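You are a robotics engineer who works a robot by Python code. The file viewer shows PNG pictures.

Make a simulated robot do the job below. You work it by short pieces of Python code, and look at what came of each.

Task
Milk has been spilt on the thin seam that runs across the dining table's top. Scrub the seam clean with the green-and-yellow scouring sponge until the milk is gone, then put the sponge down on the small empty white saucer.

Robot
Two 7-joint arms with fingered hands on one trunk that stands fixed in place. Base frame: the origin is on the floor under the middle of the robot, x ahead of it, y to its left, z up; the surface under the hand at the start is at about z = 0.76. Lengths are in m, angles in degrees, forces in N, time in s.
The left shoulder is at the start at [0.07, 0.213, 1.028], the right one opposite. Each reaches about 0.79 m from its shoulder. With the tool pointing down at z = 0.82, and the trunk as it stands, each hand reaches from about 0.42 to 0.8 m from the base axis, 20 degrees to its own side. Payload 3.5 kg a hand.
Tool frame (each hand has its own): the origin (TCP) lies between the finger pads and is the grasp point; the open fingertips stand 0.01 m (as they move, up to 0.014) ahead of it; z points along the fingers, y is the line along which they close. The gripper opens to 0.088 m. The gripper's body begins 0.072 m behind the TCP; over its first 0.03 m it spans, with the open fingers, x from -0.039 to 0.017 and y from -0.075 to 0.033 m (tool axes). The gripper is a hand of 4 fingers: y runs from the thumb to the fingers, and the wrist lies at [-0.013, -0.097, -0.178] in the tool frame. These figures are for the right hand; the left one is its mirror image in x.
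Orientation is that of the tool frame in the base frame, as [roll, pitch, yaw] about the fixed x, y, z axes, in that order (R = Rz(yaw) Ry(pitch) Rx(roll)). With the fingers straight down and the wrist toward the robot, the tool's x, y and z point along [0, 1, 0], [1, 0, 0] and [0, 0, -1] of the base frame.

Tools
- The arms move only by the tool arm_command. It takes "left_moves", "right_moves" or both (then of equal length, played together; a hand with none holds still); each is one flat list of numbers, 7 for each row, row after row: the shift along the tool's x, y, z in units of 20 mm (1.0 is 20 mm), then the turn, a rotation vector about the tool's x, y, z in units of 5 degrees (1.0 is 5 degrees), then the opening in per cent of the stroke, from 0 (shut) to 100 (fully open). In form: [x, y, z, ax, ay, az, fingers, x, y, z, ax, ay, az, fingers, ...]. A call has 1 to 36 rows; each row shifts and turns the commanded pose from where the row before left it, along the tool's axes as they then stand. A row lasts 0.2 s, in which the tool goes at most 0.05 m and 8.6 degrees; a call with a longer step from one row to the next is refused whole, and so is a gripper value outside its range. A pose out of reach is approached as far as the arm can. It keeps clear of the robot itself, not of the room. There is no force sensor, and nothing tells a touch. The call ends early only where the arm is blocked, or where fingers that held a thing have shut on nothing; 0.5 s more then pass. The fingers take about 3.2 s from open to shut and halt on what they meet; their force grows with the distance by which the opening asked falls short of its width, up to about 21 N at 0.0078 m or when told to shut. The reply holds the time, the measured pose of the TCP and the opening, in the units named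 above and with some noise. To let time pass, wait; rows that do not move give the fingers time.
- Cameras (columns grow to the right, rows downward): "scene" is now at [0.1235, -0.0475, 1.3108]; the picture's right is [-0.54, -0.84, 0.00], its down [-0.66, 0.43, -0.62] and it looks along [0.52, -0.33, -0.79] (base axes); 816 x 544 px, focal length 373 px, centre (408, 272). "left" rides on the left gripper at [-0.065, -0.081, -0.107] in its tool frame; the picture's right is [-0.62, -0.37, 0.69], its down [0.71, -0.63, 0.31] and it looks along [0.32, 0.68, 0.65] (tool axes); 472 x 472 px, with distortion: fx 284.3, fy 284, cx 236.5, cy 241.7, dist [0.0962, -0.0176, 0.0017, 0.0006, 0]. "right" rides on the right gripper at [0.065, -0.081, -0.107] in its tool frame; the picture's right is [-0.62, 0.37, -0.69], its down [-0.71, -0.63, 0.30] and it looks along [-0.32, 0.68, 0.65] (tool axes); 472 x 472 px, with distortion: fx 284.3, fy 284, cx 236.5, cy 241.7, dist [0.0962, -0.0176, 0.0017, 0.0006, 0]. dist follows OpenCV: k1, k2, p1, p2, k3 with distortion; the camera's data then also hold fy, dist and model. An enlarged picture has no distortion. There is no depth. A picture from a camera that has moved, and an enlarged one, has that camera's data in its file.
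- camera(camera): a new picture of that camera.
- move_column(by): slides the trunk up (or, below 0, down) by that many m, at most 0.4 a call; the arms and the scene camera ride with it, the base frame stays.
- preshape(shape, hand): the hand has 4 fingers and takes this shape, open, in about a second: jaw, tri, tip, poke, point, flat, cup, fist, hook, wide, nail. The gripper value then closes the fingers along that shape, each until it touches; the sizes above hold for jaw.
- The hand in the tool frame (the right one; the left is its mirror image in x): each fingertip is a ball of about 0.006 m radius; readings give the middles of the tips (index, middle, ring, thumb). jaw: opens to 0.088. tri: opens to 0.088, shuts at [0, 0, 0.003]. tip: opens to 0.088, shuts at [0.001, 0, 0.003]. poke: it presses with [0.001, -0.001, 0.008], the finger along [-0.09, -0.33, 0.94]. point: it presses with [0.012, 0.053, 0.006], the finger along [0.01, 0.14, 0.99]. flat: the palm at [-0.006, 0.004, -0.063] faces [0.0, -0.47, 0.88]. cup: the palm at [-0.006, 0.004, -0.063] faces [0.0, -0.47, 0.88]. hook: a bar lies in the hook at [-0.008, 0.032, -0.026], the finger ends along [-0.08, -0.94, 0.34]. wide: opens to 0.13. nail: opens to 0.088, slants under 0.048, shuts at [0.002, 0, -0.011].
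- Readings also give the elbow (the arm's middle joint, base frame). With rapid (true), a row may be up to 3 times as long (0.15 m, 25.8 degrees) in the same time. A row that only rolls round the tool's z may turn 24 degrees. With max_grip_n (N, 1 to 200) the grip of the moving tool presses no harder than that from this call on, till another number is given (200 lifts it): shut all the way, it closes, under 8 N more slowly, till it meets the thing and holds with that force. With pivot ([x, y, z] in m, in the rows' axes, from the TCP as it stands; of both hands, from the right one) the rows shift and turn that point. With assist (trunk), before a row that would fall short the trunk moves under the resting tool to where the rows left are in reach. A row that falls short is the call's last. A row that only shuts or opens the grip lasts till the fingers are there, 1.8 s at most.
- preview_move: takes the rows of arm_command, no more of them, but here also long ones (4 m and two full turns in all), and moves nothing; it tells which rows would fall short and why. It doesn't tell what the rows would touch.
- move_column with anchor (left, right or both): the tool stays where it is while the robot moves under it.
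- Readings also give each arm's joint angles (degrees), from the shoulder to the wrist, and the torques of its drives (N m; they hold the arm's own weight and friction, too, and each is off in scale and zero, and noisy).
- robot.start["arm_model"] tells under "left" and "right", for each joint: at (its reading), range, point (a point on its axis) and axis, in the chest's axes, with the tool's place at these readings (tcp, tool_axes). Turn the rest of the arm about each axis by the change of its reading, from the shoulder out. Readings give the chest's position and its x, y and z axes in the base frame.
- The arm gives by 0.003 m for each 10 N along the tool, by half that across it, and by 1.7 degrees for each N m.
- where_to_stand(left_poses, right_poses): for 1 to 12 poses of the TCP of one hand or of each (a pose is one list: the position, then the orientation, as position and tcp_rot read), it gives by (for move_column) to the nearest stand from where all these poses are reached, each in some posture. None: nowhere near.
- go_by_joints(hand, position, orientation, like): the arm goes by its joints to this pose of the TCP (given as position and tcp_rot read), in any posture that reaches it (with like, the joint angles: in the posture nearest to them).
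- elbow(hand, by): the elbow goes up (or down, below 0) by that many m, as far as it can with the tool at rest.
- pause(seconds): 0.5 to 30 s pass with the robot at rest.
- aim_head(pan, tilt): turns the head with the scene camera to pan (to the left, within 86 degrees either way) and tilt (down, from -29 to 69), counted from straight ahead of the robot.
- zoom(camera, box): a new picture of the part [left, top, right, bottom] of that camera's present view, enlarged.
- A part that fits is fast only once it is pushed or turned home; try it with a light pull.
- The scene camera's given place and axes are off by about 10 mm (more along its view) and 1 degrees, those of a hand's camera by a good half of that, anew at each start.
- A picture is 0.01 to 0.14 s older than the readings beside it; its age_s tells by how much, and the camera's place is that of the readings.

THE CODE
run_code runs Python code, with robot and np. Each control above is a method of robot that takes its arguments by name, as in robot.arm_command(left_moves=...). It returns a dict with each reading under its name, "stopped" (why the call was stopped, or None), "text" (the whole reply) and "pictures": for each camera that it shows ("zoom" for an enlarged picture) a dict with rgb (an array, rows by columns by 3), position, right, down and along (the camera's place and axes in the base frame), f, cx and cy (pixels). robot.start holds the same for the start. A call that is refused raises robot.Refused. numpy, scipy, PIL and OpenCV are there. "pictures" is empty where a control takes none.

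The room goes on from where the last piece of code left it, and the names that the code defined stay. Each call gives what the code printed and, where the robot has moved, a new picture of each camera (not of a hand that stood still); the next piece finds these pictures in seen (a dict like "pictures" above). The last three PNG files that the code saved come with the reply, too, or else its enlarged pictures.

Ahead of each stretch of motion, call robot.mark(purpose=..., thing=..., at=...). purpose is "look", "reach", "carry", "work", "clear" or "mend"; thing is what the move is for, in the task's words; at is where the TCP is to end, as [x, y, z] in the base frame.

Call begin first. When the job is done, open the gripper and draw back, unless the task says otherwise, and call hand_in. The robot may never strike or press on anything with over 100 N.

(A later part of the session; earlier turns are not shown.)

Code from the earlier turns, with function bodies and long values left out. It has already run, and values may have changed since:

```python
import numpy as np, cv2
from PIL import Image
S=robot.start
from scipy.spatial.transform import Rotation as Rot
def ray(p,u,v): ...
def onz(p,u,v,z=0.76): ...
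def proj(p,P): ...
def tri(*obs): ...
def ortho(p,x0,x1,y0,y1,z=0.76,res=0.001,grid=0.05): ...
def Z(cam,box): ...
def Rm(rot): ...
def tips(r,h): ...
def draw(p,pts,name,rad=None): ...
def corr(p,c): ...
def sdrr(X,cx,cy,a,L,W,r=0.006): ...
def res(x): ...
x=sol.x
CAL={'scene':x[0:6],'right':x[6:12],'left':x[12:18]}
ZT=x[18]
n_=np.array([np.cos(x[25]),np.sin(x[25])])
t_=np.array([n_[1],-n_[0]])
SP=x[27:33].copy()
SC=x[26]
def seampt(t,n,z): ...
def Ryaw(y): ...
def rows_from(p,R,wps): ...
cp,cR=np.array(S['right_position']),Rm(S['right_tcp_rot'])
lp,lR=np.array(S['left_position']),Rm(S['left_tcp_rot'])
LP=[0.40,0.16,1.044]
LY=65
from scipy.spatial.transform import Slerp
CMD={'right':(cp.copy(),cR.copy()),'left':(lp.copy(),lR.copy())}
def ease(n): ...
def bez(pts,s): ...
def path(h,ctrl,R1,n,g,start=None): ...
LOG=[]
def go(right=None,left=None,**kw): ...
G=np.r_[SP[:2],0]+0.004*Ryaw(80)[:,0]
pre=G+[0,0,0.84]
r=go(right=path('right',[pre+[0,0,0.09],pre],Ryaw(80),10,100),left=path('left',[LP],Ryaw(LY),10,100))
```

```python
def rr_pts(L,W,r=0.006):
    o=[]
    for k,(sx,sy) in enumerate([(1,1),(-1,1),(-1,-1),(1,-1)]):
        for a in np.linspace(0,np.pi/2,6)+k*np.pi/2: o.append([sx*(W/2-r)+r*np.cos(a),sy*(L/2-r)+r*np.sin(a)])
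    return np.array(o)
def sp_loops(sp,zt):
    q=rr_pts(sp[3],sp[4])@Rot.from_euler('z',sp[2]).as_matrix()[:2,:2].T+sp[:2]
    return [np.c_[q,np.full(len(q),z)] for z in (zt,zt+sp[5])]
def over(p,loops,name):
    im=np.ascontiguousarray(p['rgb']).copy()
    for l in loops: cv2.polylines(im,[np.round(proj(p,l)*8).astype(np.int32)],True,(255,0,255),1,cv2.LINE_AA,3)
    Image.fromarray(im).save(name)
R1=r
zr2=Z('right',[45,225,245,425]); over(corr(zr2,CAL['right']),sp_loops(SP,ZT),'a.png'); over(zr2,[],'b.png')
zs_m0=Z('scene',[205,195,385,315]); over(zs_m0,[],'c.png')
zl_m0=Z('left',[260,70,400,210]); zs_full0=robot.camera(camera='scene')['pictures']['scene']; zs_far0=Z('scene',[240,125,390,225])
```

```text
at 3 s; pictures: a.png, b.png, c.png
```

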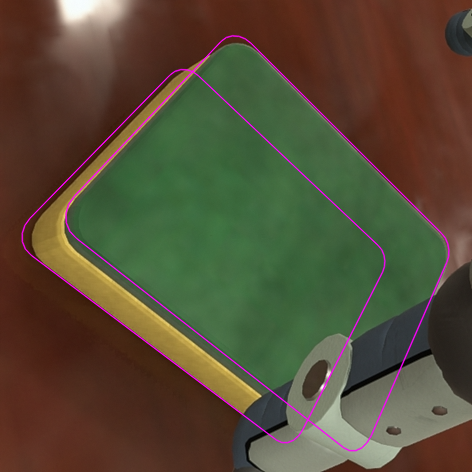

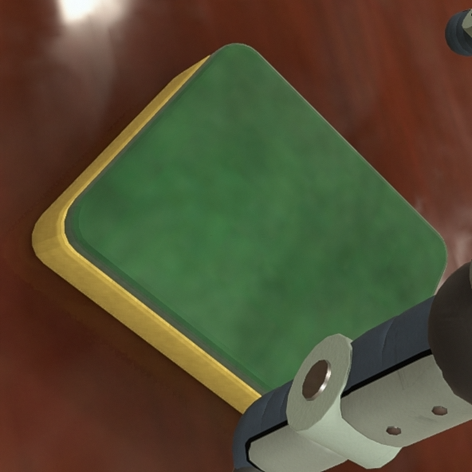

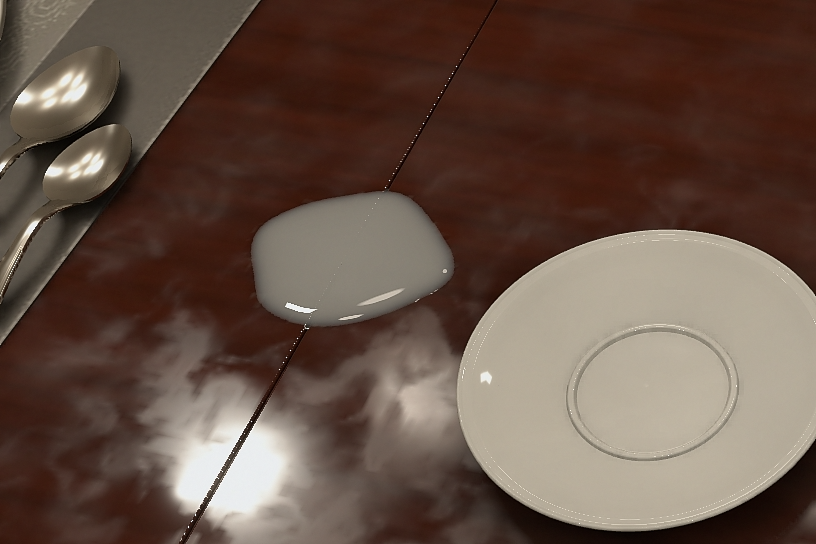

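```python
GZ=0.7815
w=path('right',[G+[0,0,GZ]],Ryaw(80),5,100)
w+=[(G+[0,0,GZ],Ryaw(80),0)]
r=go(right=w,max_grip_n=15); RG=r
zs=Z('scene',[450,170,585,260]); zr=Z('right',[90,170,350,430])
```

```text
right cmd [ 0.4676 -0.5117  0.7815] meas [0.4659, -0.5108, 0.7857] [179.7, 0.0, 80.2] open 0.0178 
 q [127.3, 21.4, -51.0, 97.1, -45.8, 6.8, -18.7] tau [13.23, -5.27, -1.84, -3.26, -0.16, 0.05, 0.11] 
 tips [[0.0077, -0.002, 0.002], [-0.008, 0.0002, 0.002], [-0.0235, 0.0013, 0.001], [0.0017, -0.0358, 0.0024]]
stopped None t 8.9 chest [0.0031, 0.0003, 1.0284]
at 9 s; pictures: scene, right, 031_zoom.png, 032_zoom.png
```

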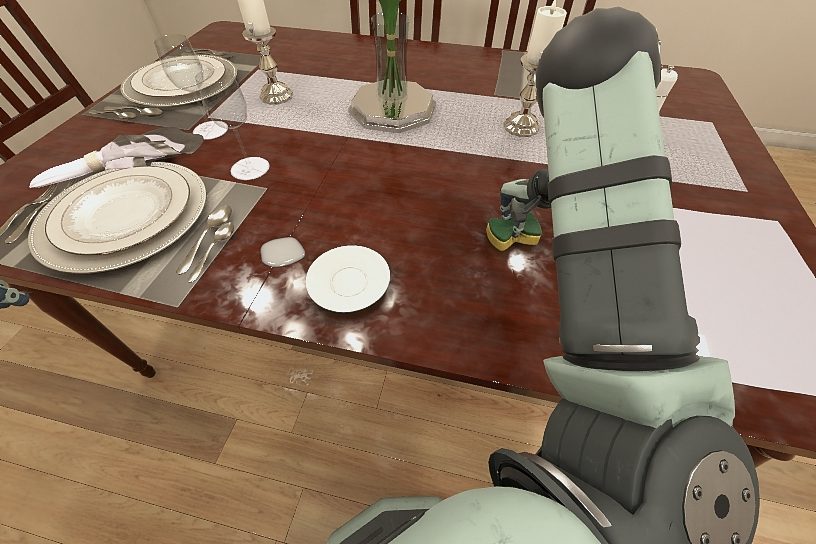

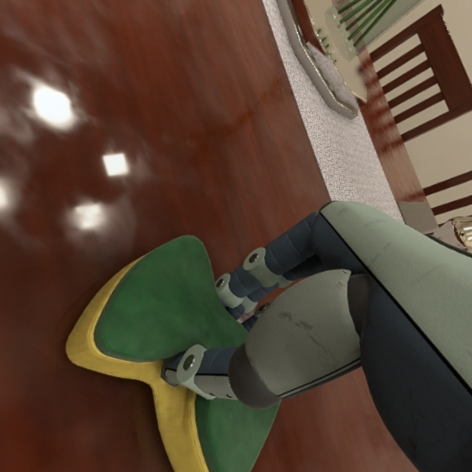

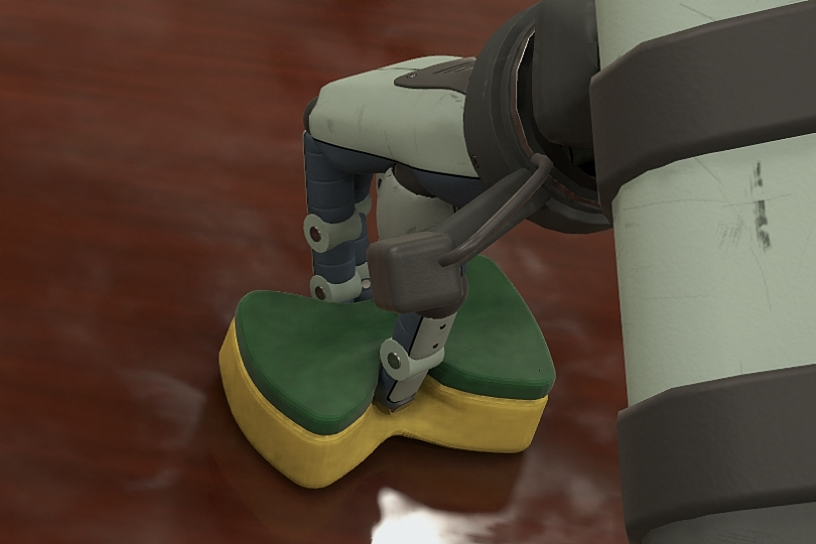

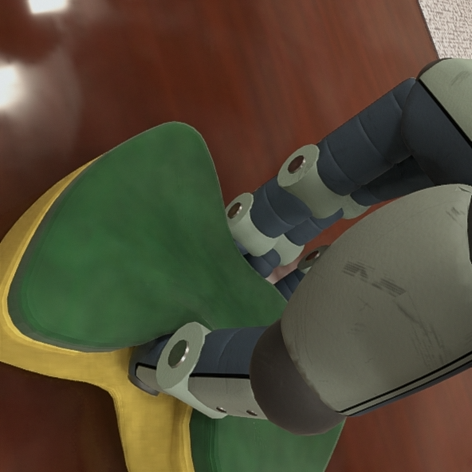

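```python
GO=46
r=go(right=[(CMD['right'][0],Ryaw(80),GO)]); RG=r
zs=Z('scene',[450,170,585,260]); zr=Z('right',[50,172,350,472])
```

```text
right cmd [ 0.4676 -0.5117  0.7815] meas [0.4665, -0.5113, 0.7832] [179.6, 0.0, 80.2] open 0.0447 
 q [127.2, 21.5, -50.9, 97.1, -45.8, 6.9, -18.7] tau [14.92, -4.98, -2.09, -3.72, -0.24, 0.21, 0.04] 
 tips [[0.0054, 0.0313, 0.0031], [-0.0092, 0.0311, 0.0041], [-0.0229, 0.0299, -0.0002], [0.0005, -0.0247, 0.0022]]
stopped None t 10.4 chest [0.0034, 0.0, 1.0283]
at 11 s; pictures: scene, right, 035_zoom.png, 036_zoom.png
```

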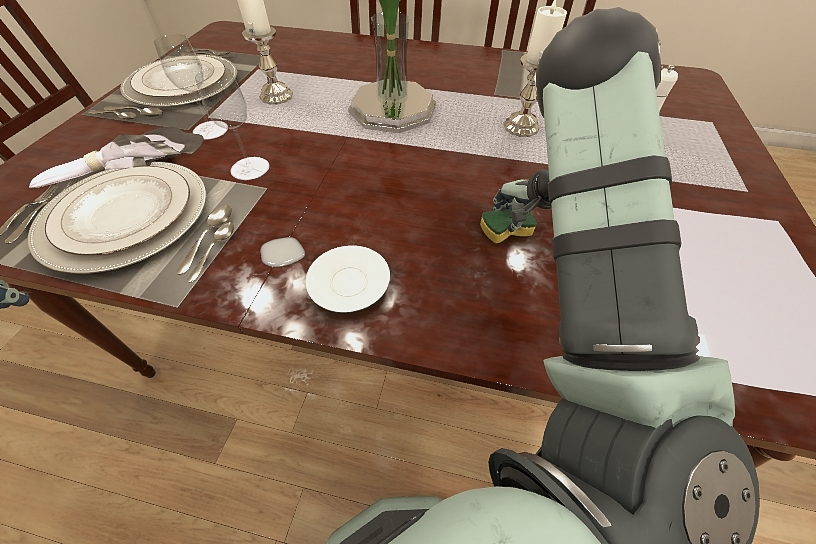

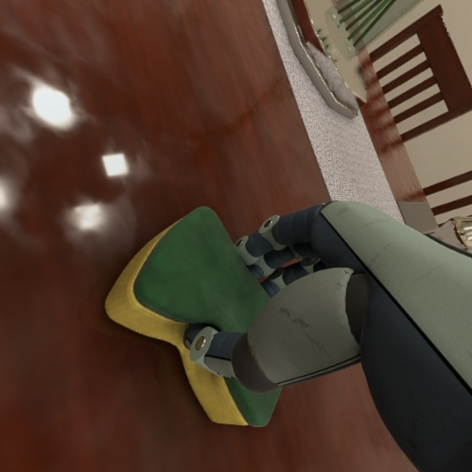

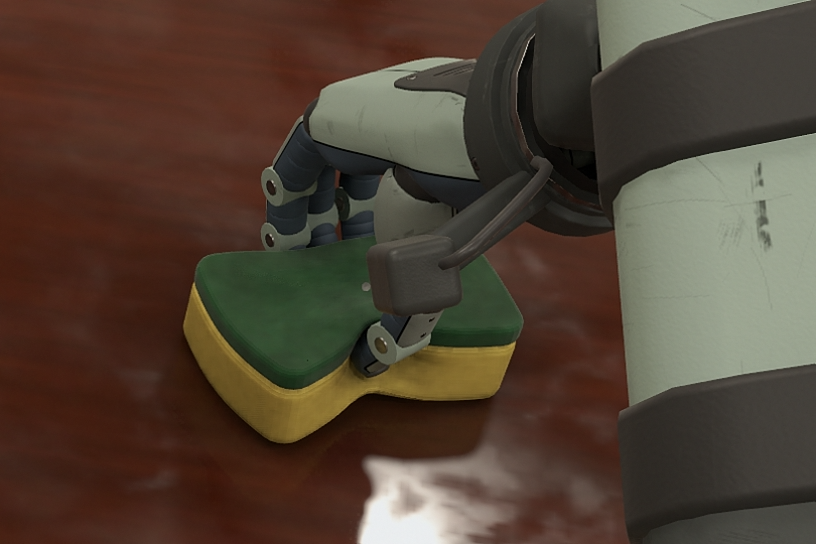

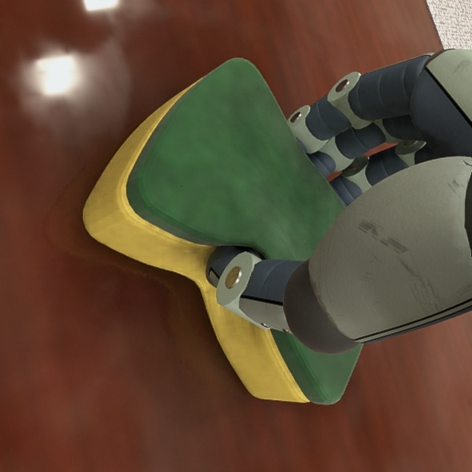

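```python
WY=65
A=seampt(0.618,0.0,0.795)
robot.mark(purpose='carry',thing='green-and-yellow scouring sponge',at=[float(v) for v in A])
p0=CMD['right'][0]
r=go(right=path('right',[p0+[0,0,0.085],A+[0,0,0.075],A],Ryaw(WY),18,GO)); RH=r
zs=Z('scene',[230,160,410,280]); zr=Z('right',[50,172,350,472]); zl=Z('left',[260,40,400,180])
```

```text
right cmd [ 0.7129 -0.1609  0.795 ] meas [0.7127, -0.1607, 0.7947] [179.8, 0.1, 65.0] open 0.0395 
 q [109.4, -17.2, -15.5, 52.0, 3.8, -28.3, 38.8] tau [23.2, 1.55, -1.54, -5.72, 0.5, 0.2, 0.06] 
 tips [[0.0055, 0.027, 0.0044], [-0.0101, 0.0274, 0.0035], [-0.0229, 0.0224, 0.0], [0.0006, -0.0263, 0.0022]]
stopped None t 15.6 chest [0.0035, 0.0013, 1.0277]
at 16 s; pictures: scene, right, 039_zoom.png, 040_zoom.png, 041_zoom.png
```

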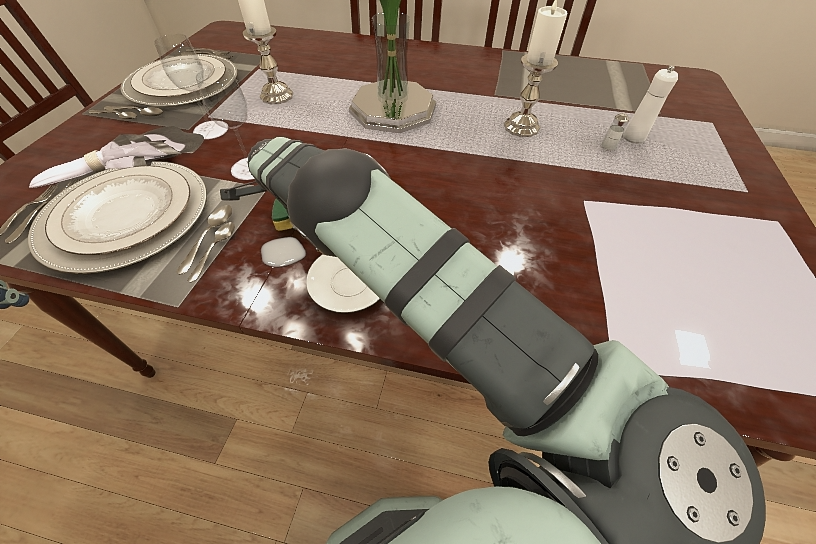

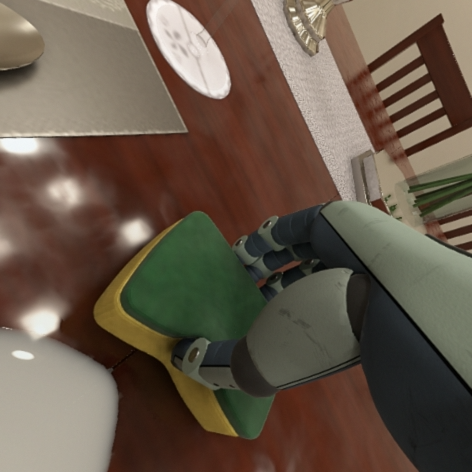

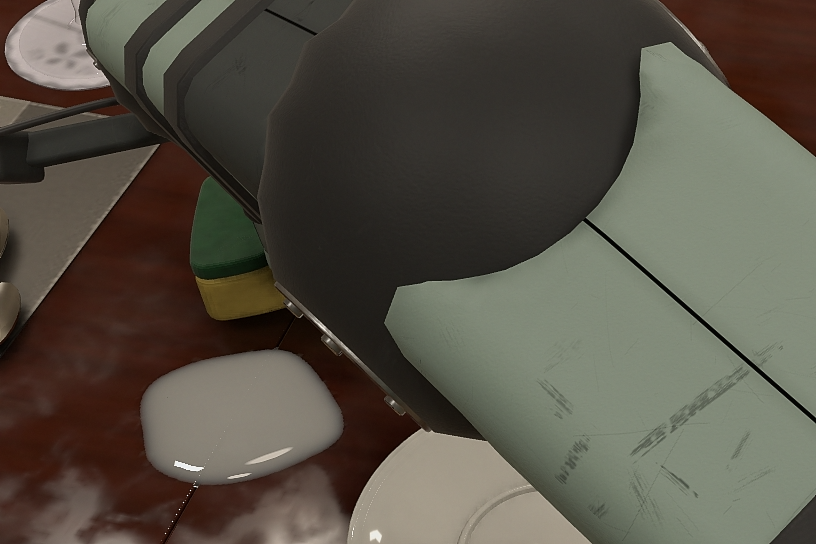

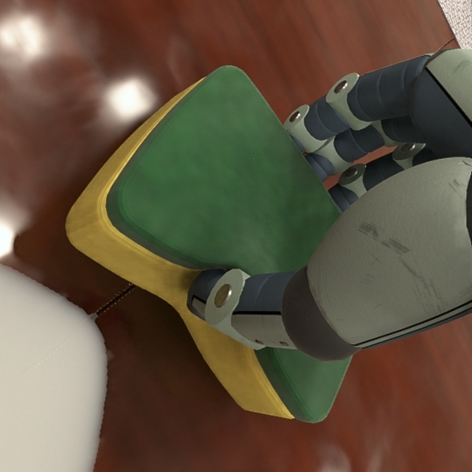

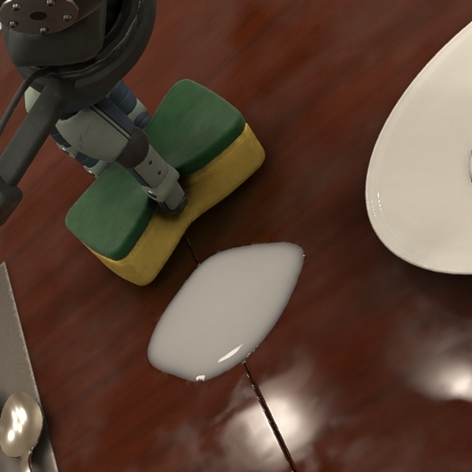

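```python
WZ=0.7785
robot.mark(purpose='work',thing='milk on the seam',at=[float(v) for v in seampt(0.465,0,WZ)])
w=path('right',[seampt(0.618,0,WZ+0.004),seampt(0.613,0,WZ)],Ryaw(WY),3,GO)
w+=path('right',[seampt(0.465,-0.002,WZ)],Ryaw(WY),14,GO,start=w[-1][:2])
r=go(right=w)
zs=Z('scene',[205,195,385,315]); zl=Z('left',[260,70,400,210])
```

```text
right cmd [ 0.6033 -0.0542  0.7785] meas [0.6034, -0.0549, 0.7817] [179.7, 0.1, 65.0] open 0.0407 
 q [120.7, -15.0, 28.2, 78.5, 44.1, -8.4, 27.9] tau [17.99, 2.09, 1.07, -3.7, -0.02, -0.08, 0.06] 
 tips [[0.0048, 0.0279, 0.0035], [-0.0091, 0.0277, 0.0028], [-0.0236, 0.0303, 0.0002], [-0.0007, -0.0261, 0.0028]]
stopped None t 19.5 chest [0.0025, 0.001, 1.027]
at 19 s; pictures: scene, right, 044_zoom.png, 045_zoom.png
```

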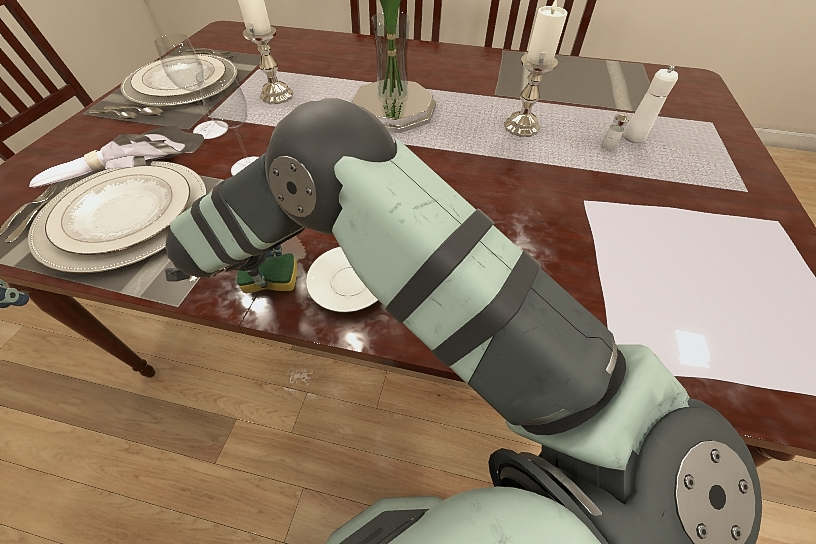

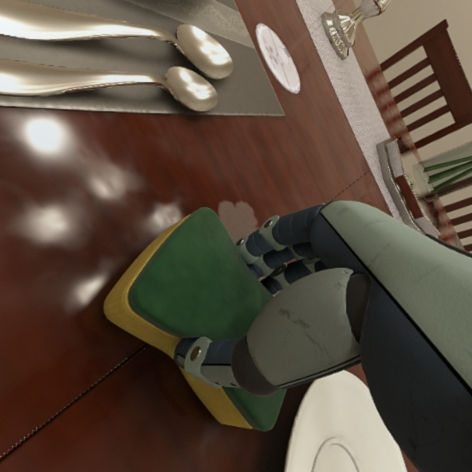

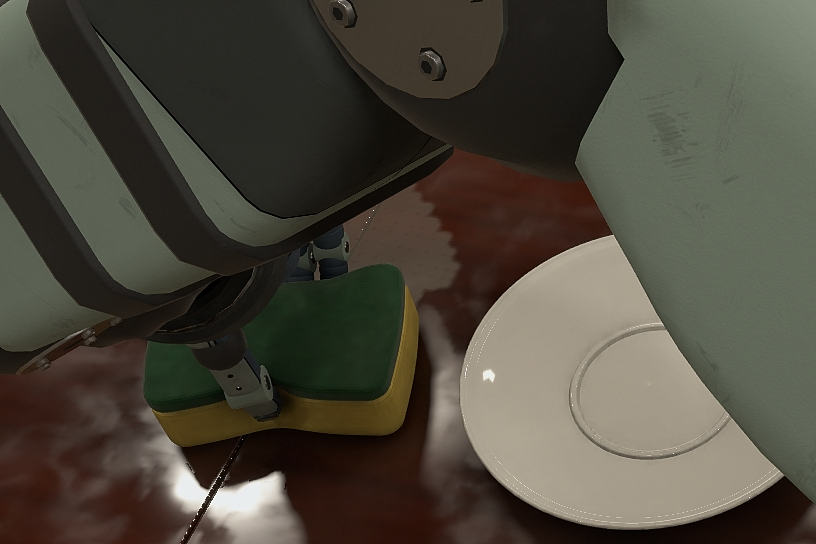

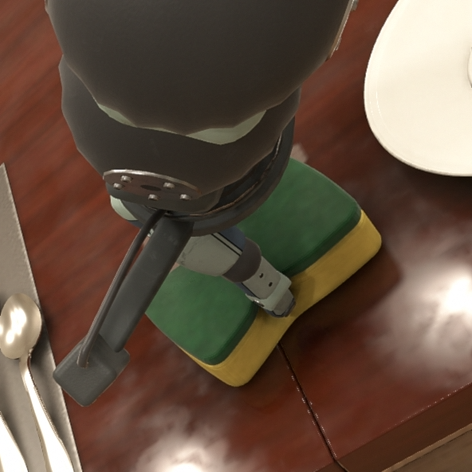

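```python
def strokes(lst,z,rows=8,yaw=None):
    w=[];st=CMD['right'];R=Ryaw(yaw or WY)
    for t1,n in lst:
        t0=st[0][:2]@t_
        w+=path('right',[seampt(t0+0.05*(t1-t0),n,z),seampt(t0+0.3*(t1-t0),n,z),seampt(t1,n,z)],R,rows,GO,start=st); st=w[-1][:2]
    return w
WZ=0.778
robot.mark(purpose='work',thing='milk on the seam',at=[float(v) for v in seampt(0.622,0,WZ)])
r=go(right=strokes([(0.60,0.011),(0.47,-0.011),(0.622,0)],WZ,9))
zs=Z('scene',[205,195,385,315]); zl=Z('left',[260,70,400,210]); zr=Z('right',[0,232,240,472])
```

```text
right cmd [ 0.7157 -0.1638  0.778 ] meas [0.7153, -0.1633, 0.7804] [179.9, 0.2, 65.1] open 0.0396 
 q [104.5, -8.1, 12.5, 43.1, 32.2, -23.7, 9.7] tau [21.17, 1.94, -0.06, -5.26, 0.33, 0.36, 0.04] 
 tips [[0.0048, 0.0261, 0.0039], [-0.0093, 0.0272, 0.0041], [-0.0228, 0.0323, -0.0005], [-0.0002, -0.0271, 0.0033]]
stopped None t 25.4 chest [0.0023, 0.0011, 1.027]
at 25 s; pictures: scene, right, 048_zoom.png, 049_zoom.png, 050_zoom.png
```

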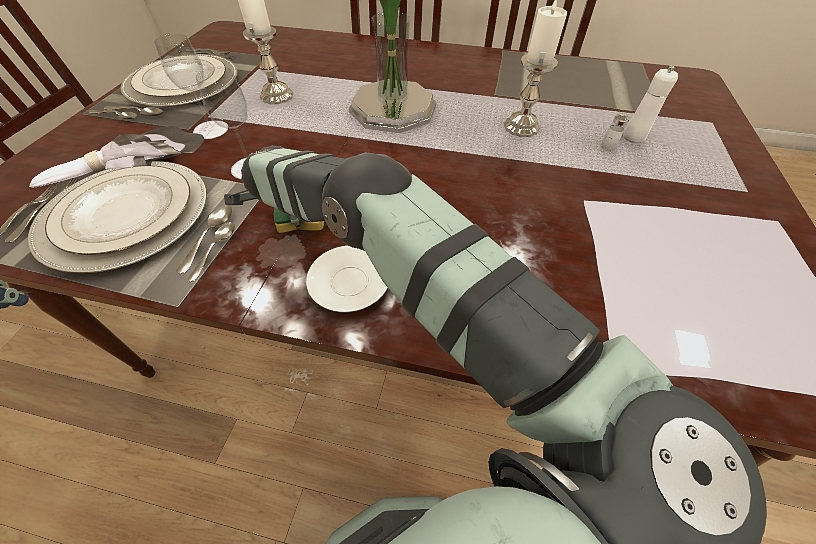

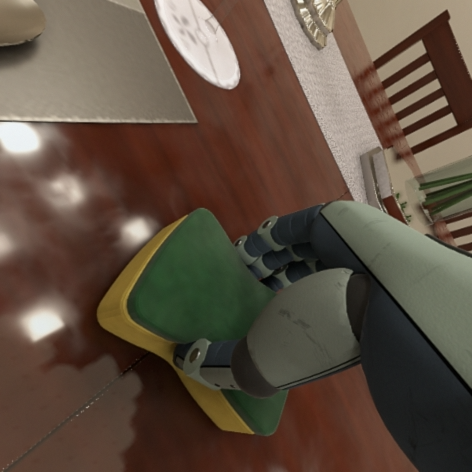

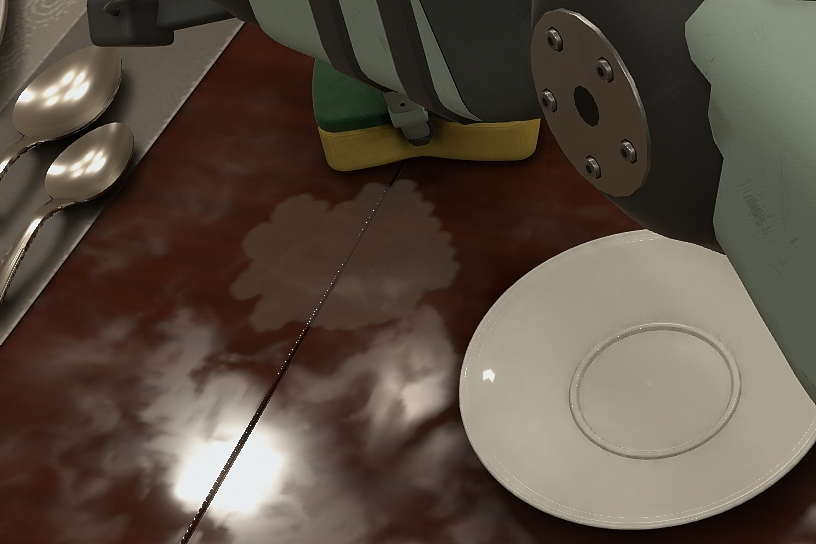

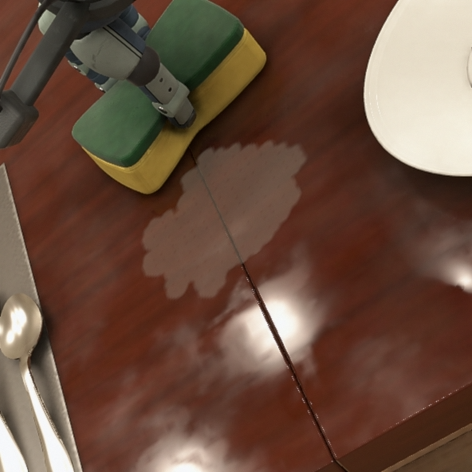

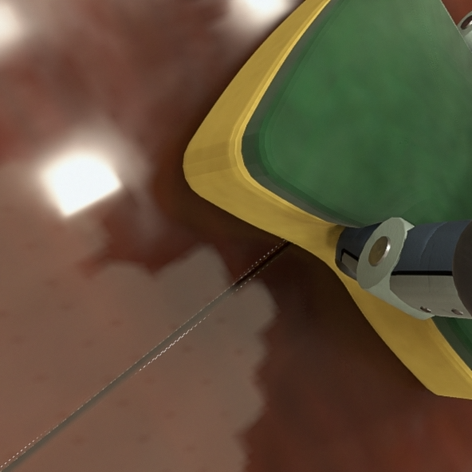

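```python
import os,glob
print(sorted(os.listdir('.')))
a=np.array(Image.open('044_zoom.png').convert('RGB')).astype(float);b=zs['rgb'].astype(float)
for nm,im in(('1 stroke',a),('4 strokes',b)):
    f=lambda u,v:im[v-5:v+6,u-5:u+6].mean((0,1))
    print(nm,'film',f(425,240),f(400,215),f(440,270),'bare',f(465,230),f(450,200),'saucer',f(540,400))
def ortho_s(p,t0=0.42,t1=0.64,n0=-0.11,n1=0.11,res=0.0004,grid=True):
    ts=np.arange(t1,t0,-res);ns=np.arange(n1,n0,-res);T,N=np.meshgrid(ts,ns,indexing='ij')
    XY=T[...,None]*t_+(SC+N)[...,None]*n_
    uv=proj(p,np.dstack([XY,np.full_like(T,ZT)])).astype(np.float32)
    im=cv2.remap(np.ascontiguousarray(p['rgb']),uv[...,0],uv[...,1],cv2.INTER_LINEAR)
    if grid:
        for t in np.arange(t0+0.02,t1,0.02):
            k=int((t1-t)/res);im[k,::6]=(0,255,255);cv2.putText(im,'%.2f'%t,(0,k),0,0.35,(255,255,0))
        for n in np.arange(-0.1,0.101,0.02):
            k=int((n1-n)/res);im[::6,k]=(0,255,255);cv2.putText(im,'%.2f'%n,(k-12,10),0,0.35,(255,255,0))
    return im
zs4,zl4,zr4=zs,zl,zr
Image.fromarray(np.hstack([ortho_s(corr(zs,CAL['scene'])),ortho_s(corr(zl,CAL['left']))])).save('a.png')
# force estimate from the joint torques
AM=S['arm_model']['right']
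def fk(q):
    pts=np.array(AM['point']);ax=np.array(AM['axis']);tcp=np.array(AM['tcp'])
    for i in range(7):
        R=Rot.from_rotvec(ax[i]*np.radians(q[i]-AM['at'][i])).as_matrix();o=pts[i].copy()
        pts[i+1:]=(pts[i+1:]-o)@R.T+o;ax[i+1:]=ax[i+1:]@R.T;tcp=R@(tcp-o)+o
    return pts,ax,tcp
for rr in [S]+LOG:
    pts,ax,tcp=fk(rr['right_joint angles']);J=np.cross(ax,tcp-pts)
    print(rr['time_s'],rr['right_position'],'Jz',J[:,2],'tau',rr['right_joint torques'])
```

```text
['.link', '.mark', '.new', '.shown', 'a.png', 'b.png', 'c.png', 'now.json', 'o_left.png', 'o_right.png', 'o_scene.png', 'pics', 'printed.txt']
Traceback (most recent call last):
  File "code17", line 4, in <module>
    a=np.array(Image.open('044_zoom.png').convert('RGB')).astype(float);b=zs['rgb'].astype(float)
               ~~~~~~~~~~^^^^^^^^^^^^^^^^
FileNotFoundError: [Errno 2] No such file or directory: '044_zoom.png'
at 25 s; pictures: none, as the robot has not moved
```

```python
f44=glob.glob('pics/044*zoom*.png');print(f44)
b=zs['rgb'].astype(float)
for nm,im in ([('1 stroke',np.array(Image.open(f44[0]).convert('RGB')).astype(float))] if f44 else [])+[('4 strokes',b)]:
    f=lambda u,v:im[v-5:v+6,u-5:u+6].mean((0,1))
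    print(nm,'film',f(425,240),f(400,215),f(440,270),'bare',f(465,230),f(450,200),'saucer',f(540,400))
def ortho_s(p,t0=0.42,t1=0.64,n0=-0.11,n1=0.11,res=0.0004,grid=True):
    ts=np.arange(t1,t0,-res);ns=np.arange(n1,n0,-res);T,N=np.meshgrid(ts,ns,indexing='ij')
    XY=T[...,None]*t_+(SC+N)[...,None]*n_
    uv=proj(p,np.dstack([XY,np.full_like(T,ZT)])).astype(np.float32)
    im=cv2.remap(np.ascontiguousarray(p['rgb']),uv[...,0],uv[...,1],cv2.INTER_LINEAR)
    if grid:
        for t in np.arange(t0+0.02,t1-0.001,0.02):
            k=int((t1-t)/res);im[k,::6]=(0,255,255);cv2.putText(im,'%.2f'%t,(0,k),0,0.35,(255,255,0))
        for n in np.arange(-0.1,0.101,0.02):
            k=int((n1-n)/res);im[::6,k]=(0,255,255);cv2.putText(im,'%.2f'%n,(k-12,10),0,0.35,(255,255,0))
    return im
zs4,zl4,zr4=zs,zl,zr
Image.fromarray(np.hstack([ortho_s(corr(zs,CAL['scene'])),ortho_s(corr(zl,CAL['left']))])).save('a.png')
AM=S['arm_model']['right']
def fk(q):
    pts=np.array(AM['point']);ax=np.array(AM['axis']);tcp=np.array(AM['tcp'])
    for i in range(7):
        R=Rot.from_rotvec(ax[i]*np.radians(q[i]-AM['at'][i])).as_matrix();o=pts[i].copy()
        pts[i+1:]=(pts[i+1:]-o)@R.T+o;ax[i+1:]=ax[i+1:]@R.T;tcp=R@(tcp-o)+o
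    return pts,ax,tcp
for rr in [S]+LOG:
    pts,ax,tcp=fk(rr['right_joint angles']);J=np.cross(ax,tcp-pts)
    print(rr['time_s'],rr['right_position'],'Jz',J[:,2],'tau',rr['right_joint torques'])
```

```text
['pics/044_zoom.png']
1 stroke film [81.405  65.2562 53.8843] [84.8678 65.4628 53.4545] [81.1322 67.8595 56.8347] bare [59.6446 28.7686 18.5207] [60.9339 32.3306 23.1736] saucer [167.6281 157.562  140.7107]
4 strokes film [65.0909 48.2066 38.6033] [64.2975 47.0248 37.2314] [65.7769 50.8843 41.4298] bare [44.0992 18.9752 10.9587] [33.0661 14.1818  7.6694] saucer [175.405  166.2479 148.8099]
0.0 [0.3789, -0.4145, 1.0296] Jz [ 0.3075 -0.1942 -0.075  -0.2653 -0.0524  0.0867  0.0076] tau [7.83, -3.85, -1.39, -5.53, -0.22, 0.25, 0.05]
3.0 [0.467, -0.5104, 0.8413] Jz [ 0.3962 -0.2081 -0.0841 -0.2319 -0.0504  0.0916  0.0077] tau [14.63, -5.93, -2.05, -4.14, -0.14, 0.24, 0.07]
8.9 [0.4659, -0.5108, 0.7857] Jz [ 0.395  -0.1811 -0.077  -0.2123 -0.0555  0.09    0.0076] tau [13.23, -5.27, -1.84, -3.26, -0.16, 0.05, 0.11]
10.4 [0.4665, -0.5113, 0.7832] Jz [ 0.3949 -0.1805 -0.0764 -0.2119 -0.056   0.0899  0.0077] tau [14.92, -4.98, -2.09, -3.72, -0.24, 0.21, 0.04]
15.6 [0.7127, -0.1607, 0.7947] Jz [ 0.6405  0.0178 -0.1436 -0.3292  0.0784  0.0828  0.0077] tau [23.2, 1.55, -1.54, -5.72, 0.5, 0.2, 0.06]
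19.5 [0.6034, -0.0549, 0.7817] Jz [ 0.5309  0.0814 -0.0068 -0.265   0.0582  0.0915  0.0077] tau [17.99, 2.09, 1.07, -3.7, -0.02, -0.08, 0.06]
25.4 [0.7153, -0.1633, 0.7804] Jz [ 0.6441  0.0132 -0.0436 -0.3436  0.0167  0.0978  0.0076] tau [21.17, 1.94, -0.06, -5.26, 0.33, 0.36, 0.04]
at 25 s; pictures: a.png
```

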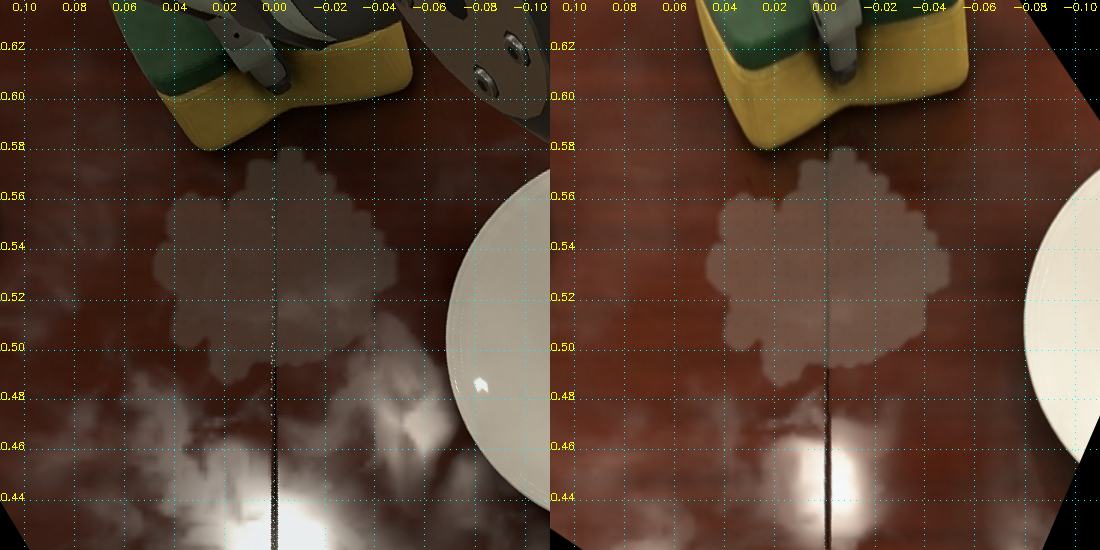

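```python
WZ=0.774
robot.mark(purpose='work',thing='milk on the seam',at=[float(v) for v in seampt(0.622,0,WZ)])
r=go(right=strokes([(0.48,0.010),(0.59,0.010),(0.48,0.0),(0.59,-0.006),(0.48,-0.006),(0.622,0)],WZ,6))
zs=Z('scene',[205,195,385,315]); zl=Z('left',[260,70,400,210]); zr=Z('right',[0,232,240,472])
```

```text
right cmd [ 0.7157 -0.1638  0.774 ] meas [0.7167, -0.1607, 0.7769] [179.9, 0.2, 65.1] open 0.0422 
 q [104.1, -8.3, 12.0, 42.7, 31.8, -23.8, 10.2] tau [20.28, 2.5, -0.65, -4.77, 0.35, 0.36, -0.02] 
 tips [[0.0049, 0.0267, 0.0032], [-0.0096, 0.0271, 0.0028], [-0.0235, 0.0333, 0.0], [0.0003, -0.0282, 0.0029]]
stopped None t 33.1 chest [0.0029, 0.002, 1.0268]
at 33 s; pictures: scene, 053_zoom.png, 054_zoom.png, 055_zoom.png
```

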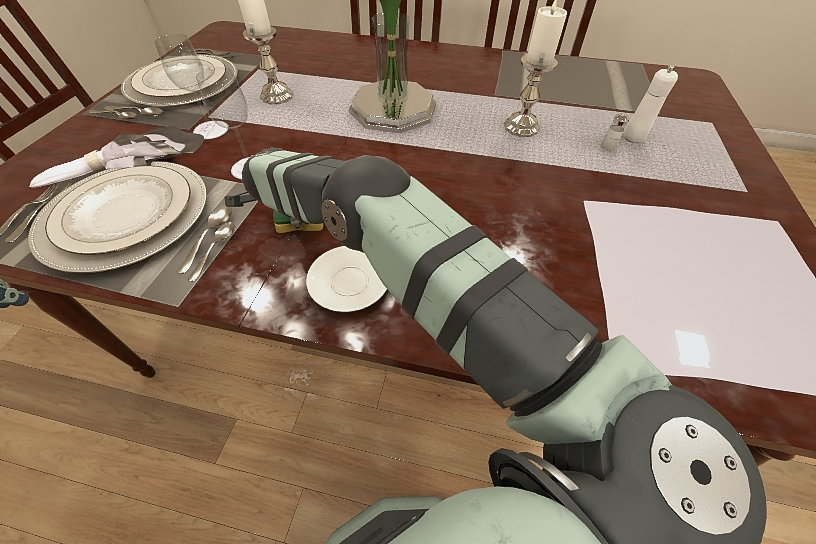

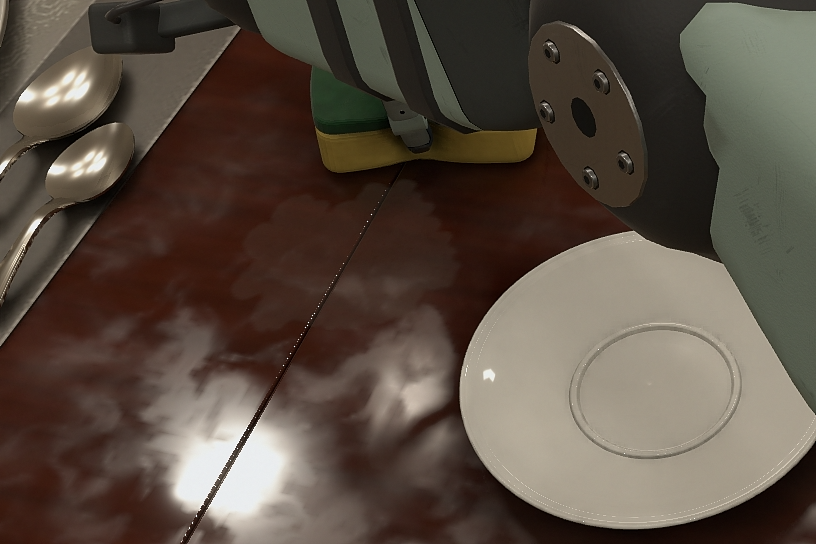

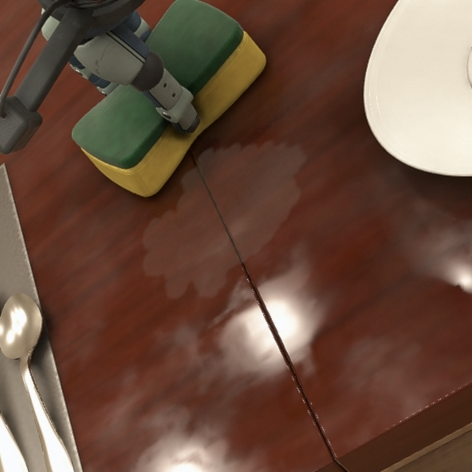

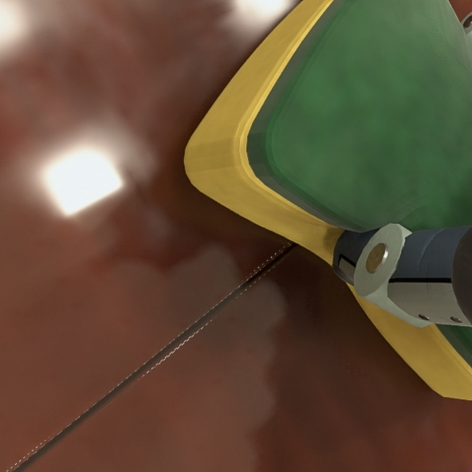

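```python
zs10,zl10,zr10=zs,zl,zr
WZ=0.7735
robot.mark(purpose='work',thing='milk on the seam',at=[float(v) for v in seampt(0.622,0,WZ)])
r=go(right=strokes([(0.47,0.012),(0.60,0.012),(0.47,0.004),(0.60,-0.006),(0.47,-0.006),(0.622,0.002)],WZ,6))
zs=Z('scene',[205,195,385,315]); zl=Z('left',[260,70,400,210]); zr=Z('right',[0,232,240,472])
```

```text
right cmd [ 0.7171 -0.1623  0.7735] meas [0.7164, -0.1603, 0.7779] [179.9, 0.2, 65.1] open 0.041 
 q [103.8, -8.1, 13.3, 41.9, 33.1, -23.6, 8.8] tau [21.12, 2.16, -0.3, -4.92, 0.29, 0.36, 0.06] 
 tips [[0.0053, 0.0264, 0.0042], [-0.0096, 0.0271, 0.0028], [-0.0235, 0.0333, 0.0], [0.0015, -0.026, 0.0011]]
stopped None t 40.7 chest [0.0034, 0.0018, 1.0269]
at 41 s; pictures: scene, 058_zoom.png, 059_zoom.png, 060_zoom.png
```

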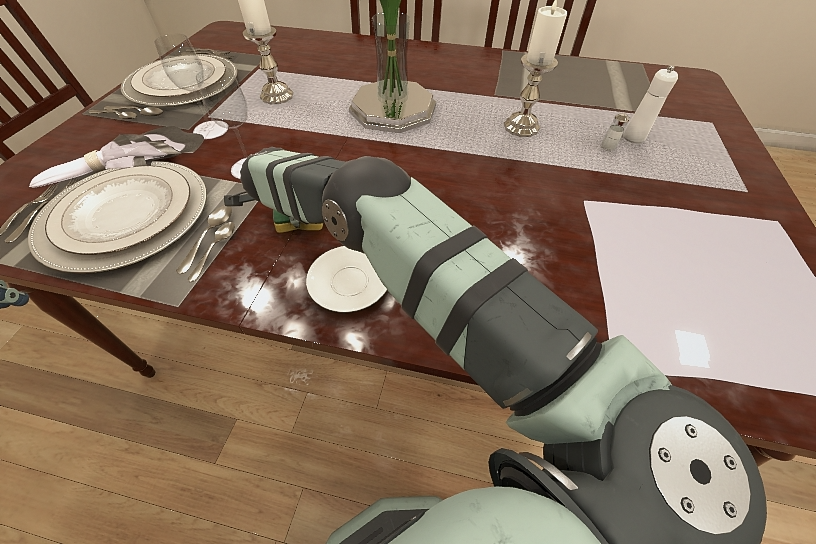

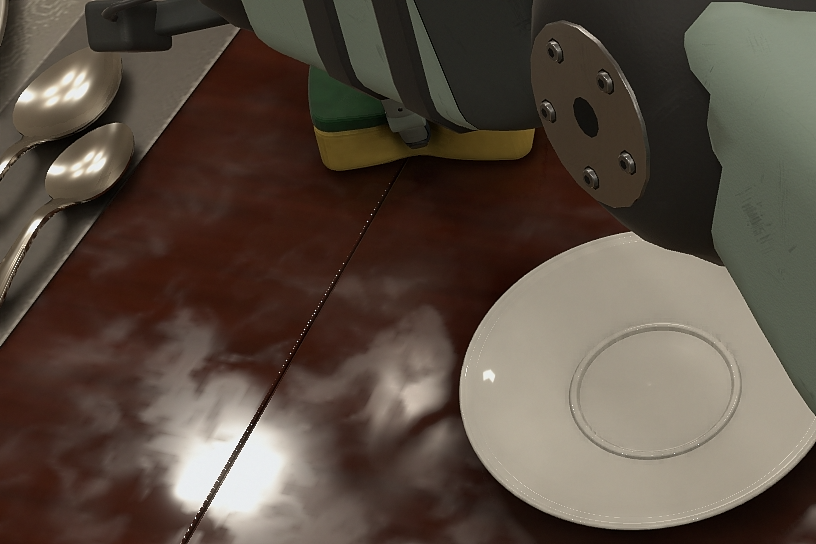

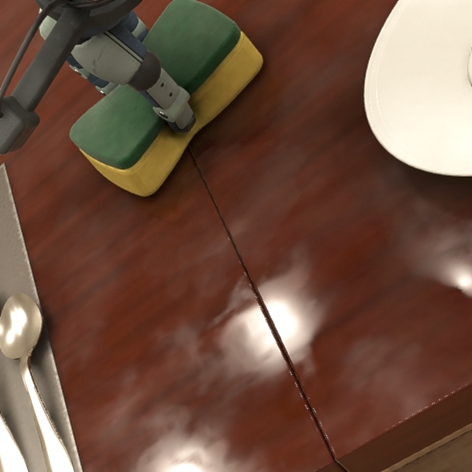

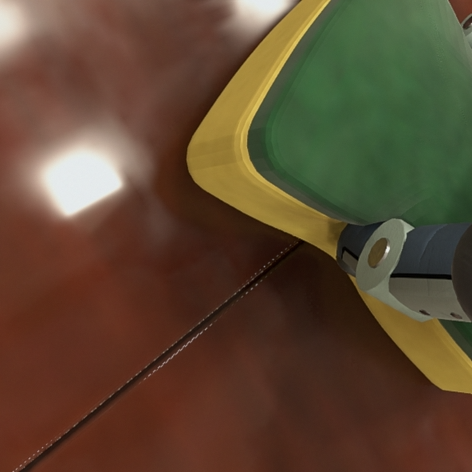

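```python
from scipy import ndimage as ndi
def avg(cam,box,n=4):
    ps=[Z(cam,box) for _ in range(n)];p=dict(ps[0]);p['rgb']=np.mean([q['rgb'] for q in ps],0).astype(np.float32);return p
zl16=avg('left',[260,70,400,210]);zs16=avg('scene',[205,195,385,315])
def st(im,lo,hi): return np.clip((im[...,1].astype(float)-lo)/(hi-lo)*255,0,255).astype(np.uint8)
cr=lambda p:cv2.resize(np.asarray(p['rgb'],np.float32)[120:320,125:325],None,fx=2.2,fy=2.2)
Image.fromarray(np.hstack([st(cr(p),20,75) for p in (zl4,zl10,zl16)])).save('a.png')
cs=lambda p:cv2.resize(np.asarray(p['rgb'],np.float32)[165:350,215:475],None,fx=2.2,fy=2.2)
Image.fromarray(np.hstack([st(cs(p),8,55) for p in (zs10,zs16)])).save('b.png')
d=ndi.gaussian_filter(zl4['rgb'][...,1].astype(float)-zl16['rgb'][...,1],1)
lab,_=ndi.label(d>17);m=ndi.binary_closing(np.isin(lab,[lab[240,180],lab[190,250]]),iterations=3)
inn=ndi.binary_erosion(m,iterations=2)&~ndi.binary_erosion(m,iterations=4);out=ndi.binary_dilation(m,iterations=4)&~ndi.binary_dilation(m,iterations=2)
yy,xx=np.indices(m.shape);c=ndi.center_of_mass(m);sec=((np.degrees(np.arctan2(yy-c[0],xx-c[1]))+180)//30).astype(int)
for p in (zl4,zl10,zl16):
    g=p['rgb'][...,1].astype(float);print(np.round([g[inn&(sec==k)].mean()-g[out&(sec==k)].mean() for k in range(12)],1), round(g[m].mean(),1))
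```

```text
[38.  42.1 47.7 41.1 32.3 35.2 37.2 32.5 35.1 34.1 35.  35. ] 77.9
[18.5 22.3 26.8 21.4 14.9 16.6 16.8 13.  15.2 16.6 15.8 15.4] 57.8
[ 6.6  6.  11.9  8.   5.3  7.   5.7  3.4  3.3  7.7  5.7  3.9] 49.5
at 41 s; pictures: a.png, b.png
```

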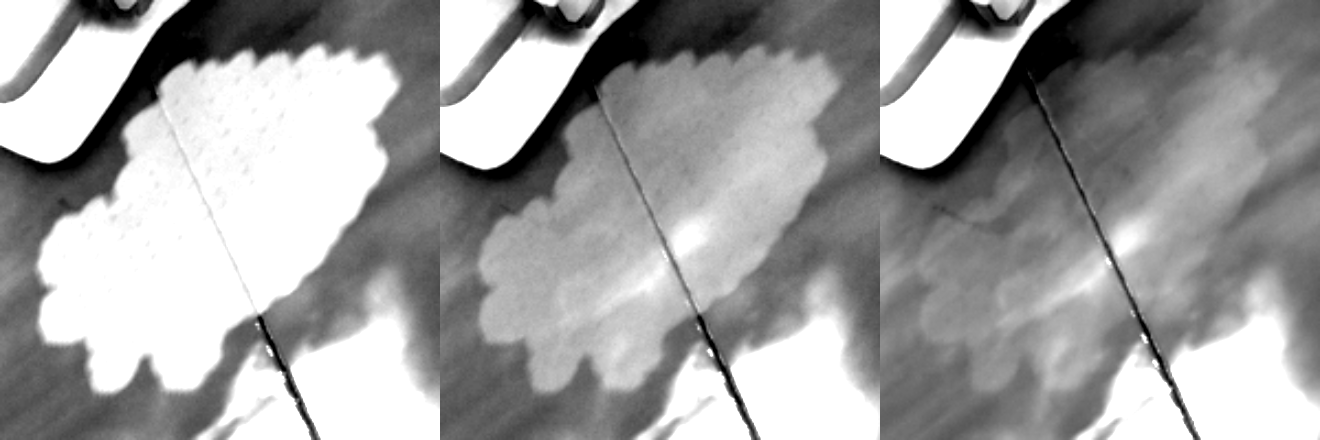

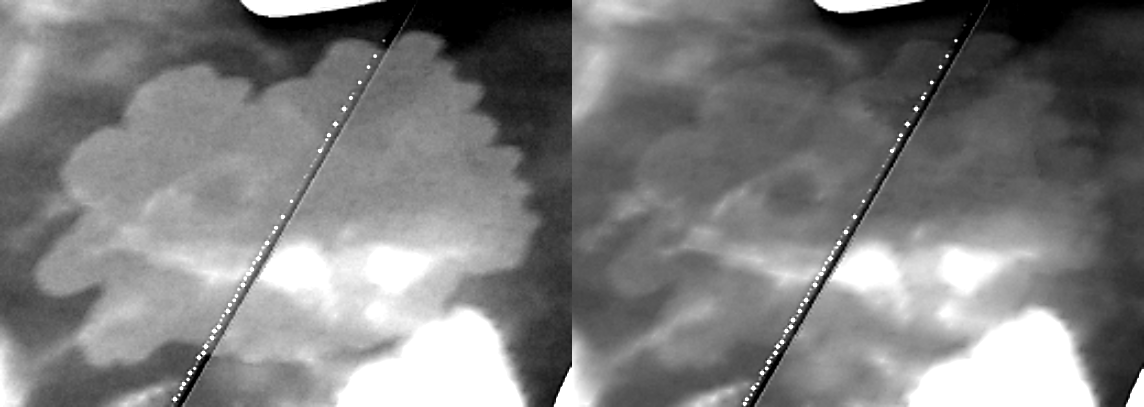

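```python
WZ=0.773
robot.mark(purpose='work',thing='milk on the seam',at=[float(v) for v in seampt(0.622,0,WZ)])
r=go(right=strokes([(0.47,0.012),(0.60,0.012),(0.47,0.004),(0.60,-0.006),(0.47,-0.006),(0.60,0.008),(0.47,0.002),(0.622,0.002)],WZ,6))
def check():
    zl_=avg('left',[260,70,400,210]);zs_=avg('scene',[205,195,385,315])
    g=zl_['rgb'][...,1].astype(float);print(np.round([g[inn&(sec==k)].mean()-g[out&(sec==k)].mean() for k in range(12)],1), round(g[m].mean(),1))
    return zl_,zs_
zl24,zs24=check()
Image.fromarray(np.hstack([st(cr(p),20,75) for p in (zl16,zl24)])).save('a.png')
Image.fromarray(np.hstack([st(cs(p),8,55) for p in (zs16,zs24)])).save('b.png')
Image.fromarray(zl24['rgb'].astype(np.uint8)).save('c.png')
```

```text
Traceback (most recent call last):
  File "code22", line 4, in <module>
    r=go(right=strokes([(0.47,0.012),(0.60,0.012),(0.47,0.004),(0.60,-0.006),(0.47,-0.006),(0.60,0.008),(0.47,0.002),(0.622,0.002)],WZ,6))
  File "code10", line 20, in go
    r=robot.arm_command(**a,**kw)
Refused: moves must be a list of 7 to 252 entries
at 41 s; pictures: none, as the robot has not moved
```

```python
robot.mark(purpose='work',thing='milk on the seam',at=[float(v) for v in seampt(0.622,0,WZ)])
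r=go(right=strokes([(0.47,0.012),(0.60,0.012),(0.47,0.004),(0.60,-0.006),(0.47,-0.006),(0.622,0.002)],WZ,6))
def check():
    zl_=avg('left',[260,70,400,210]);zs_=avg('scene',[205,195,385,315])
    g=zl_['rgb'][...,1].astype(float);print(np.round([g[inn&(sec==k)].mean()-g[out&(sec==k)].mean() for k in range(12)],1), round(g[m].mean(),1))
    return zl_,zs_
zl22,zs22=check()
Image.fromarray(np.hstack([st(cr(p),20,75) for p in (zl16,zl22)])).save('a.png')
Image.fromarray(np.hstack([st(cs(p),8,55) for p in (zs16,zs22)])).save('b.png')
Image.fromarray(zl22['rgb'].astype(np.uint8)).save('c.png')
```

```text
right cmd [ 0.7171 -0.1623  0.773 ] meas [0.7178, -0.1595, 0.776] [179.9, 0.1, 65.1] open 0.0415 
 q [102.9, -8.5, 12.4, 40.4, 32.5, -24.5, 9.2] tau [19.73, 2.34, -0.62, -4.9, 0.35, 0.39, 0.03] 
 tips [[0.0055, 0.0264, 0.003], [-0.0093, 0.0268, 0.0028], [-0.0233, 0.0311, -0.0003], [0.0018, -0.0278, 0.0034]]
stopped None t 48.4 chest [0.0028, 0.002, 1.0269]
[ 6.8  6.4 10.7  8.2  5.5  7.2  5.8  3.8  2.9  7.7  6.   4.4] 49.8
at 48 s; pictures: scene, a.png, b.png, c.png
```

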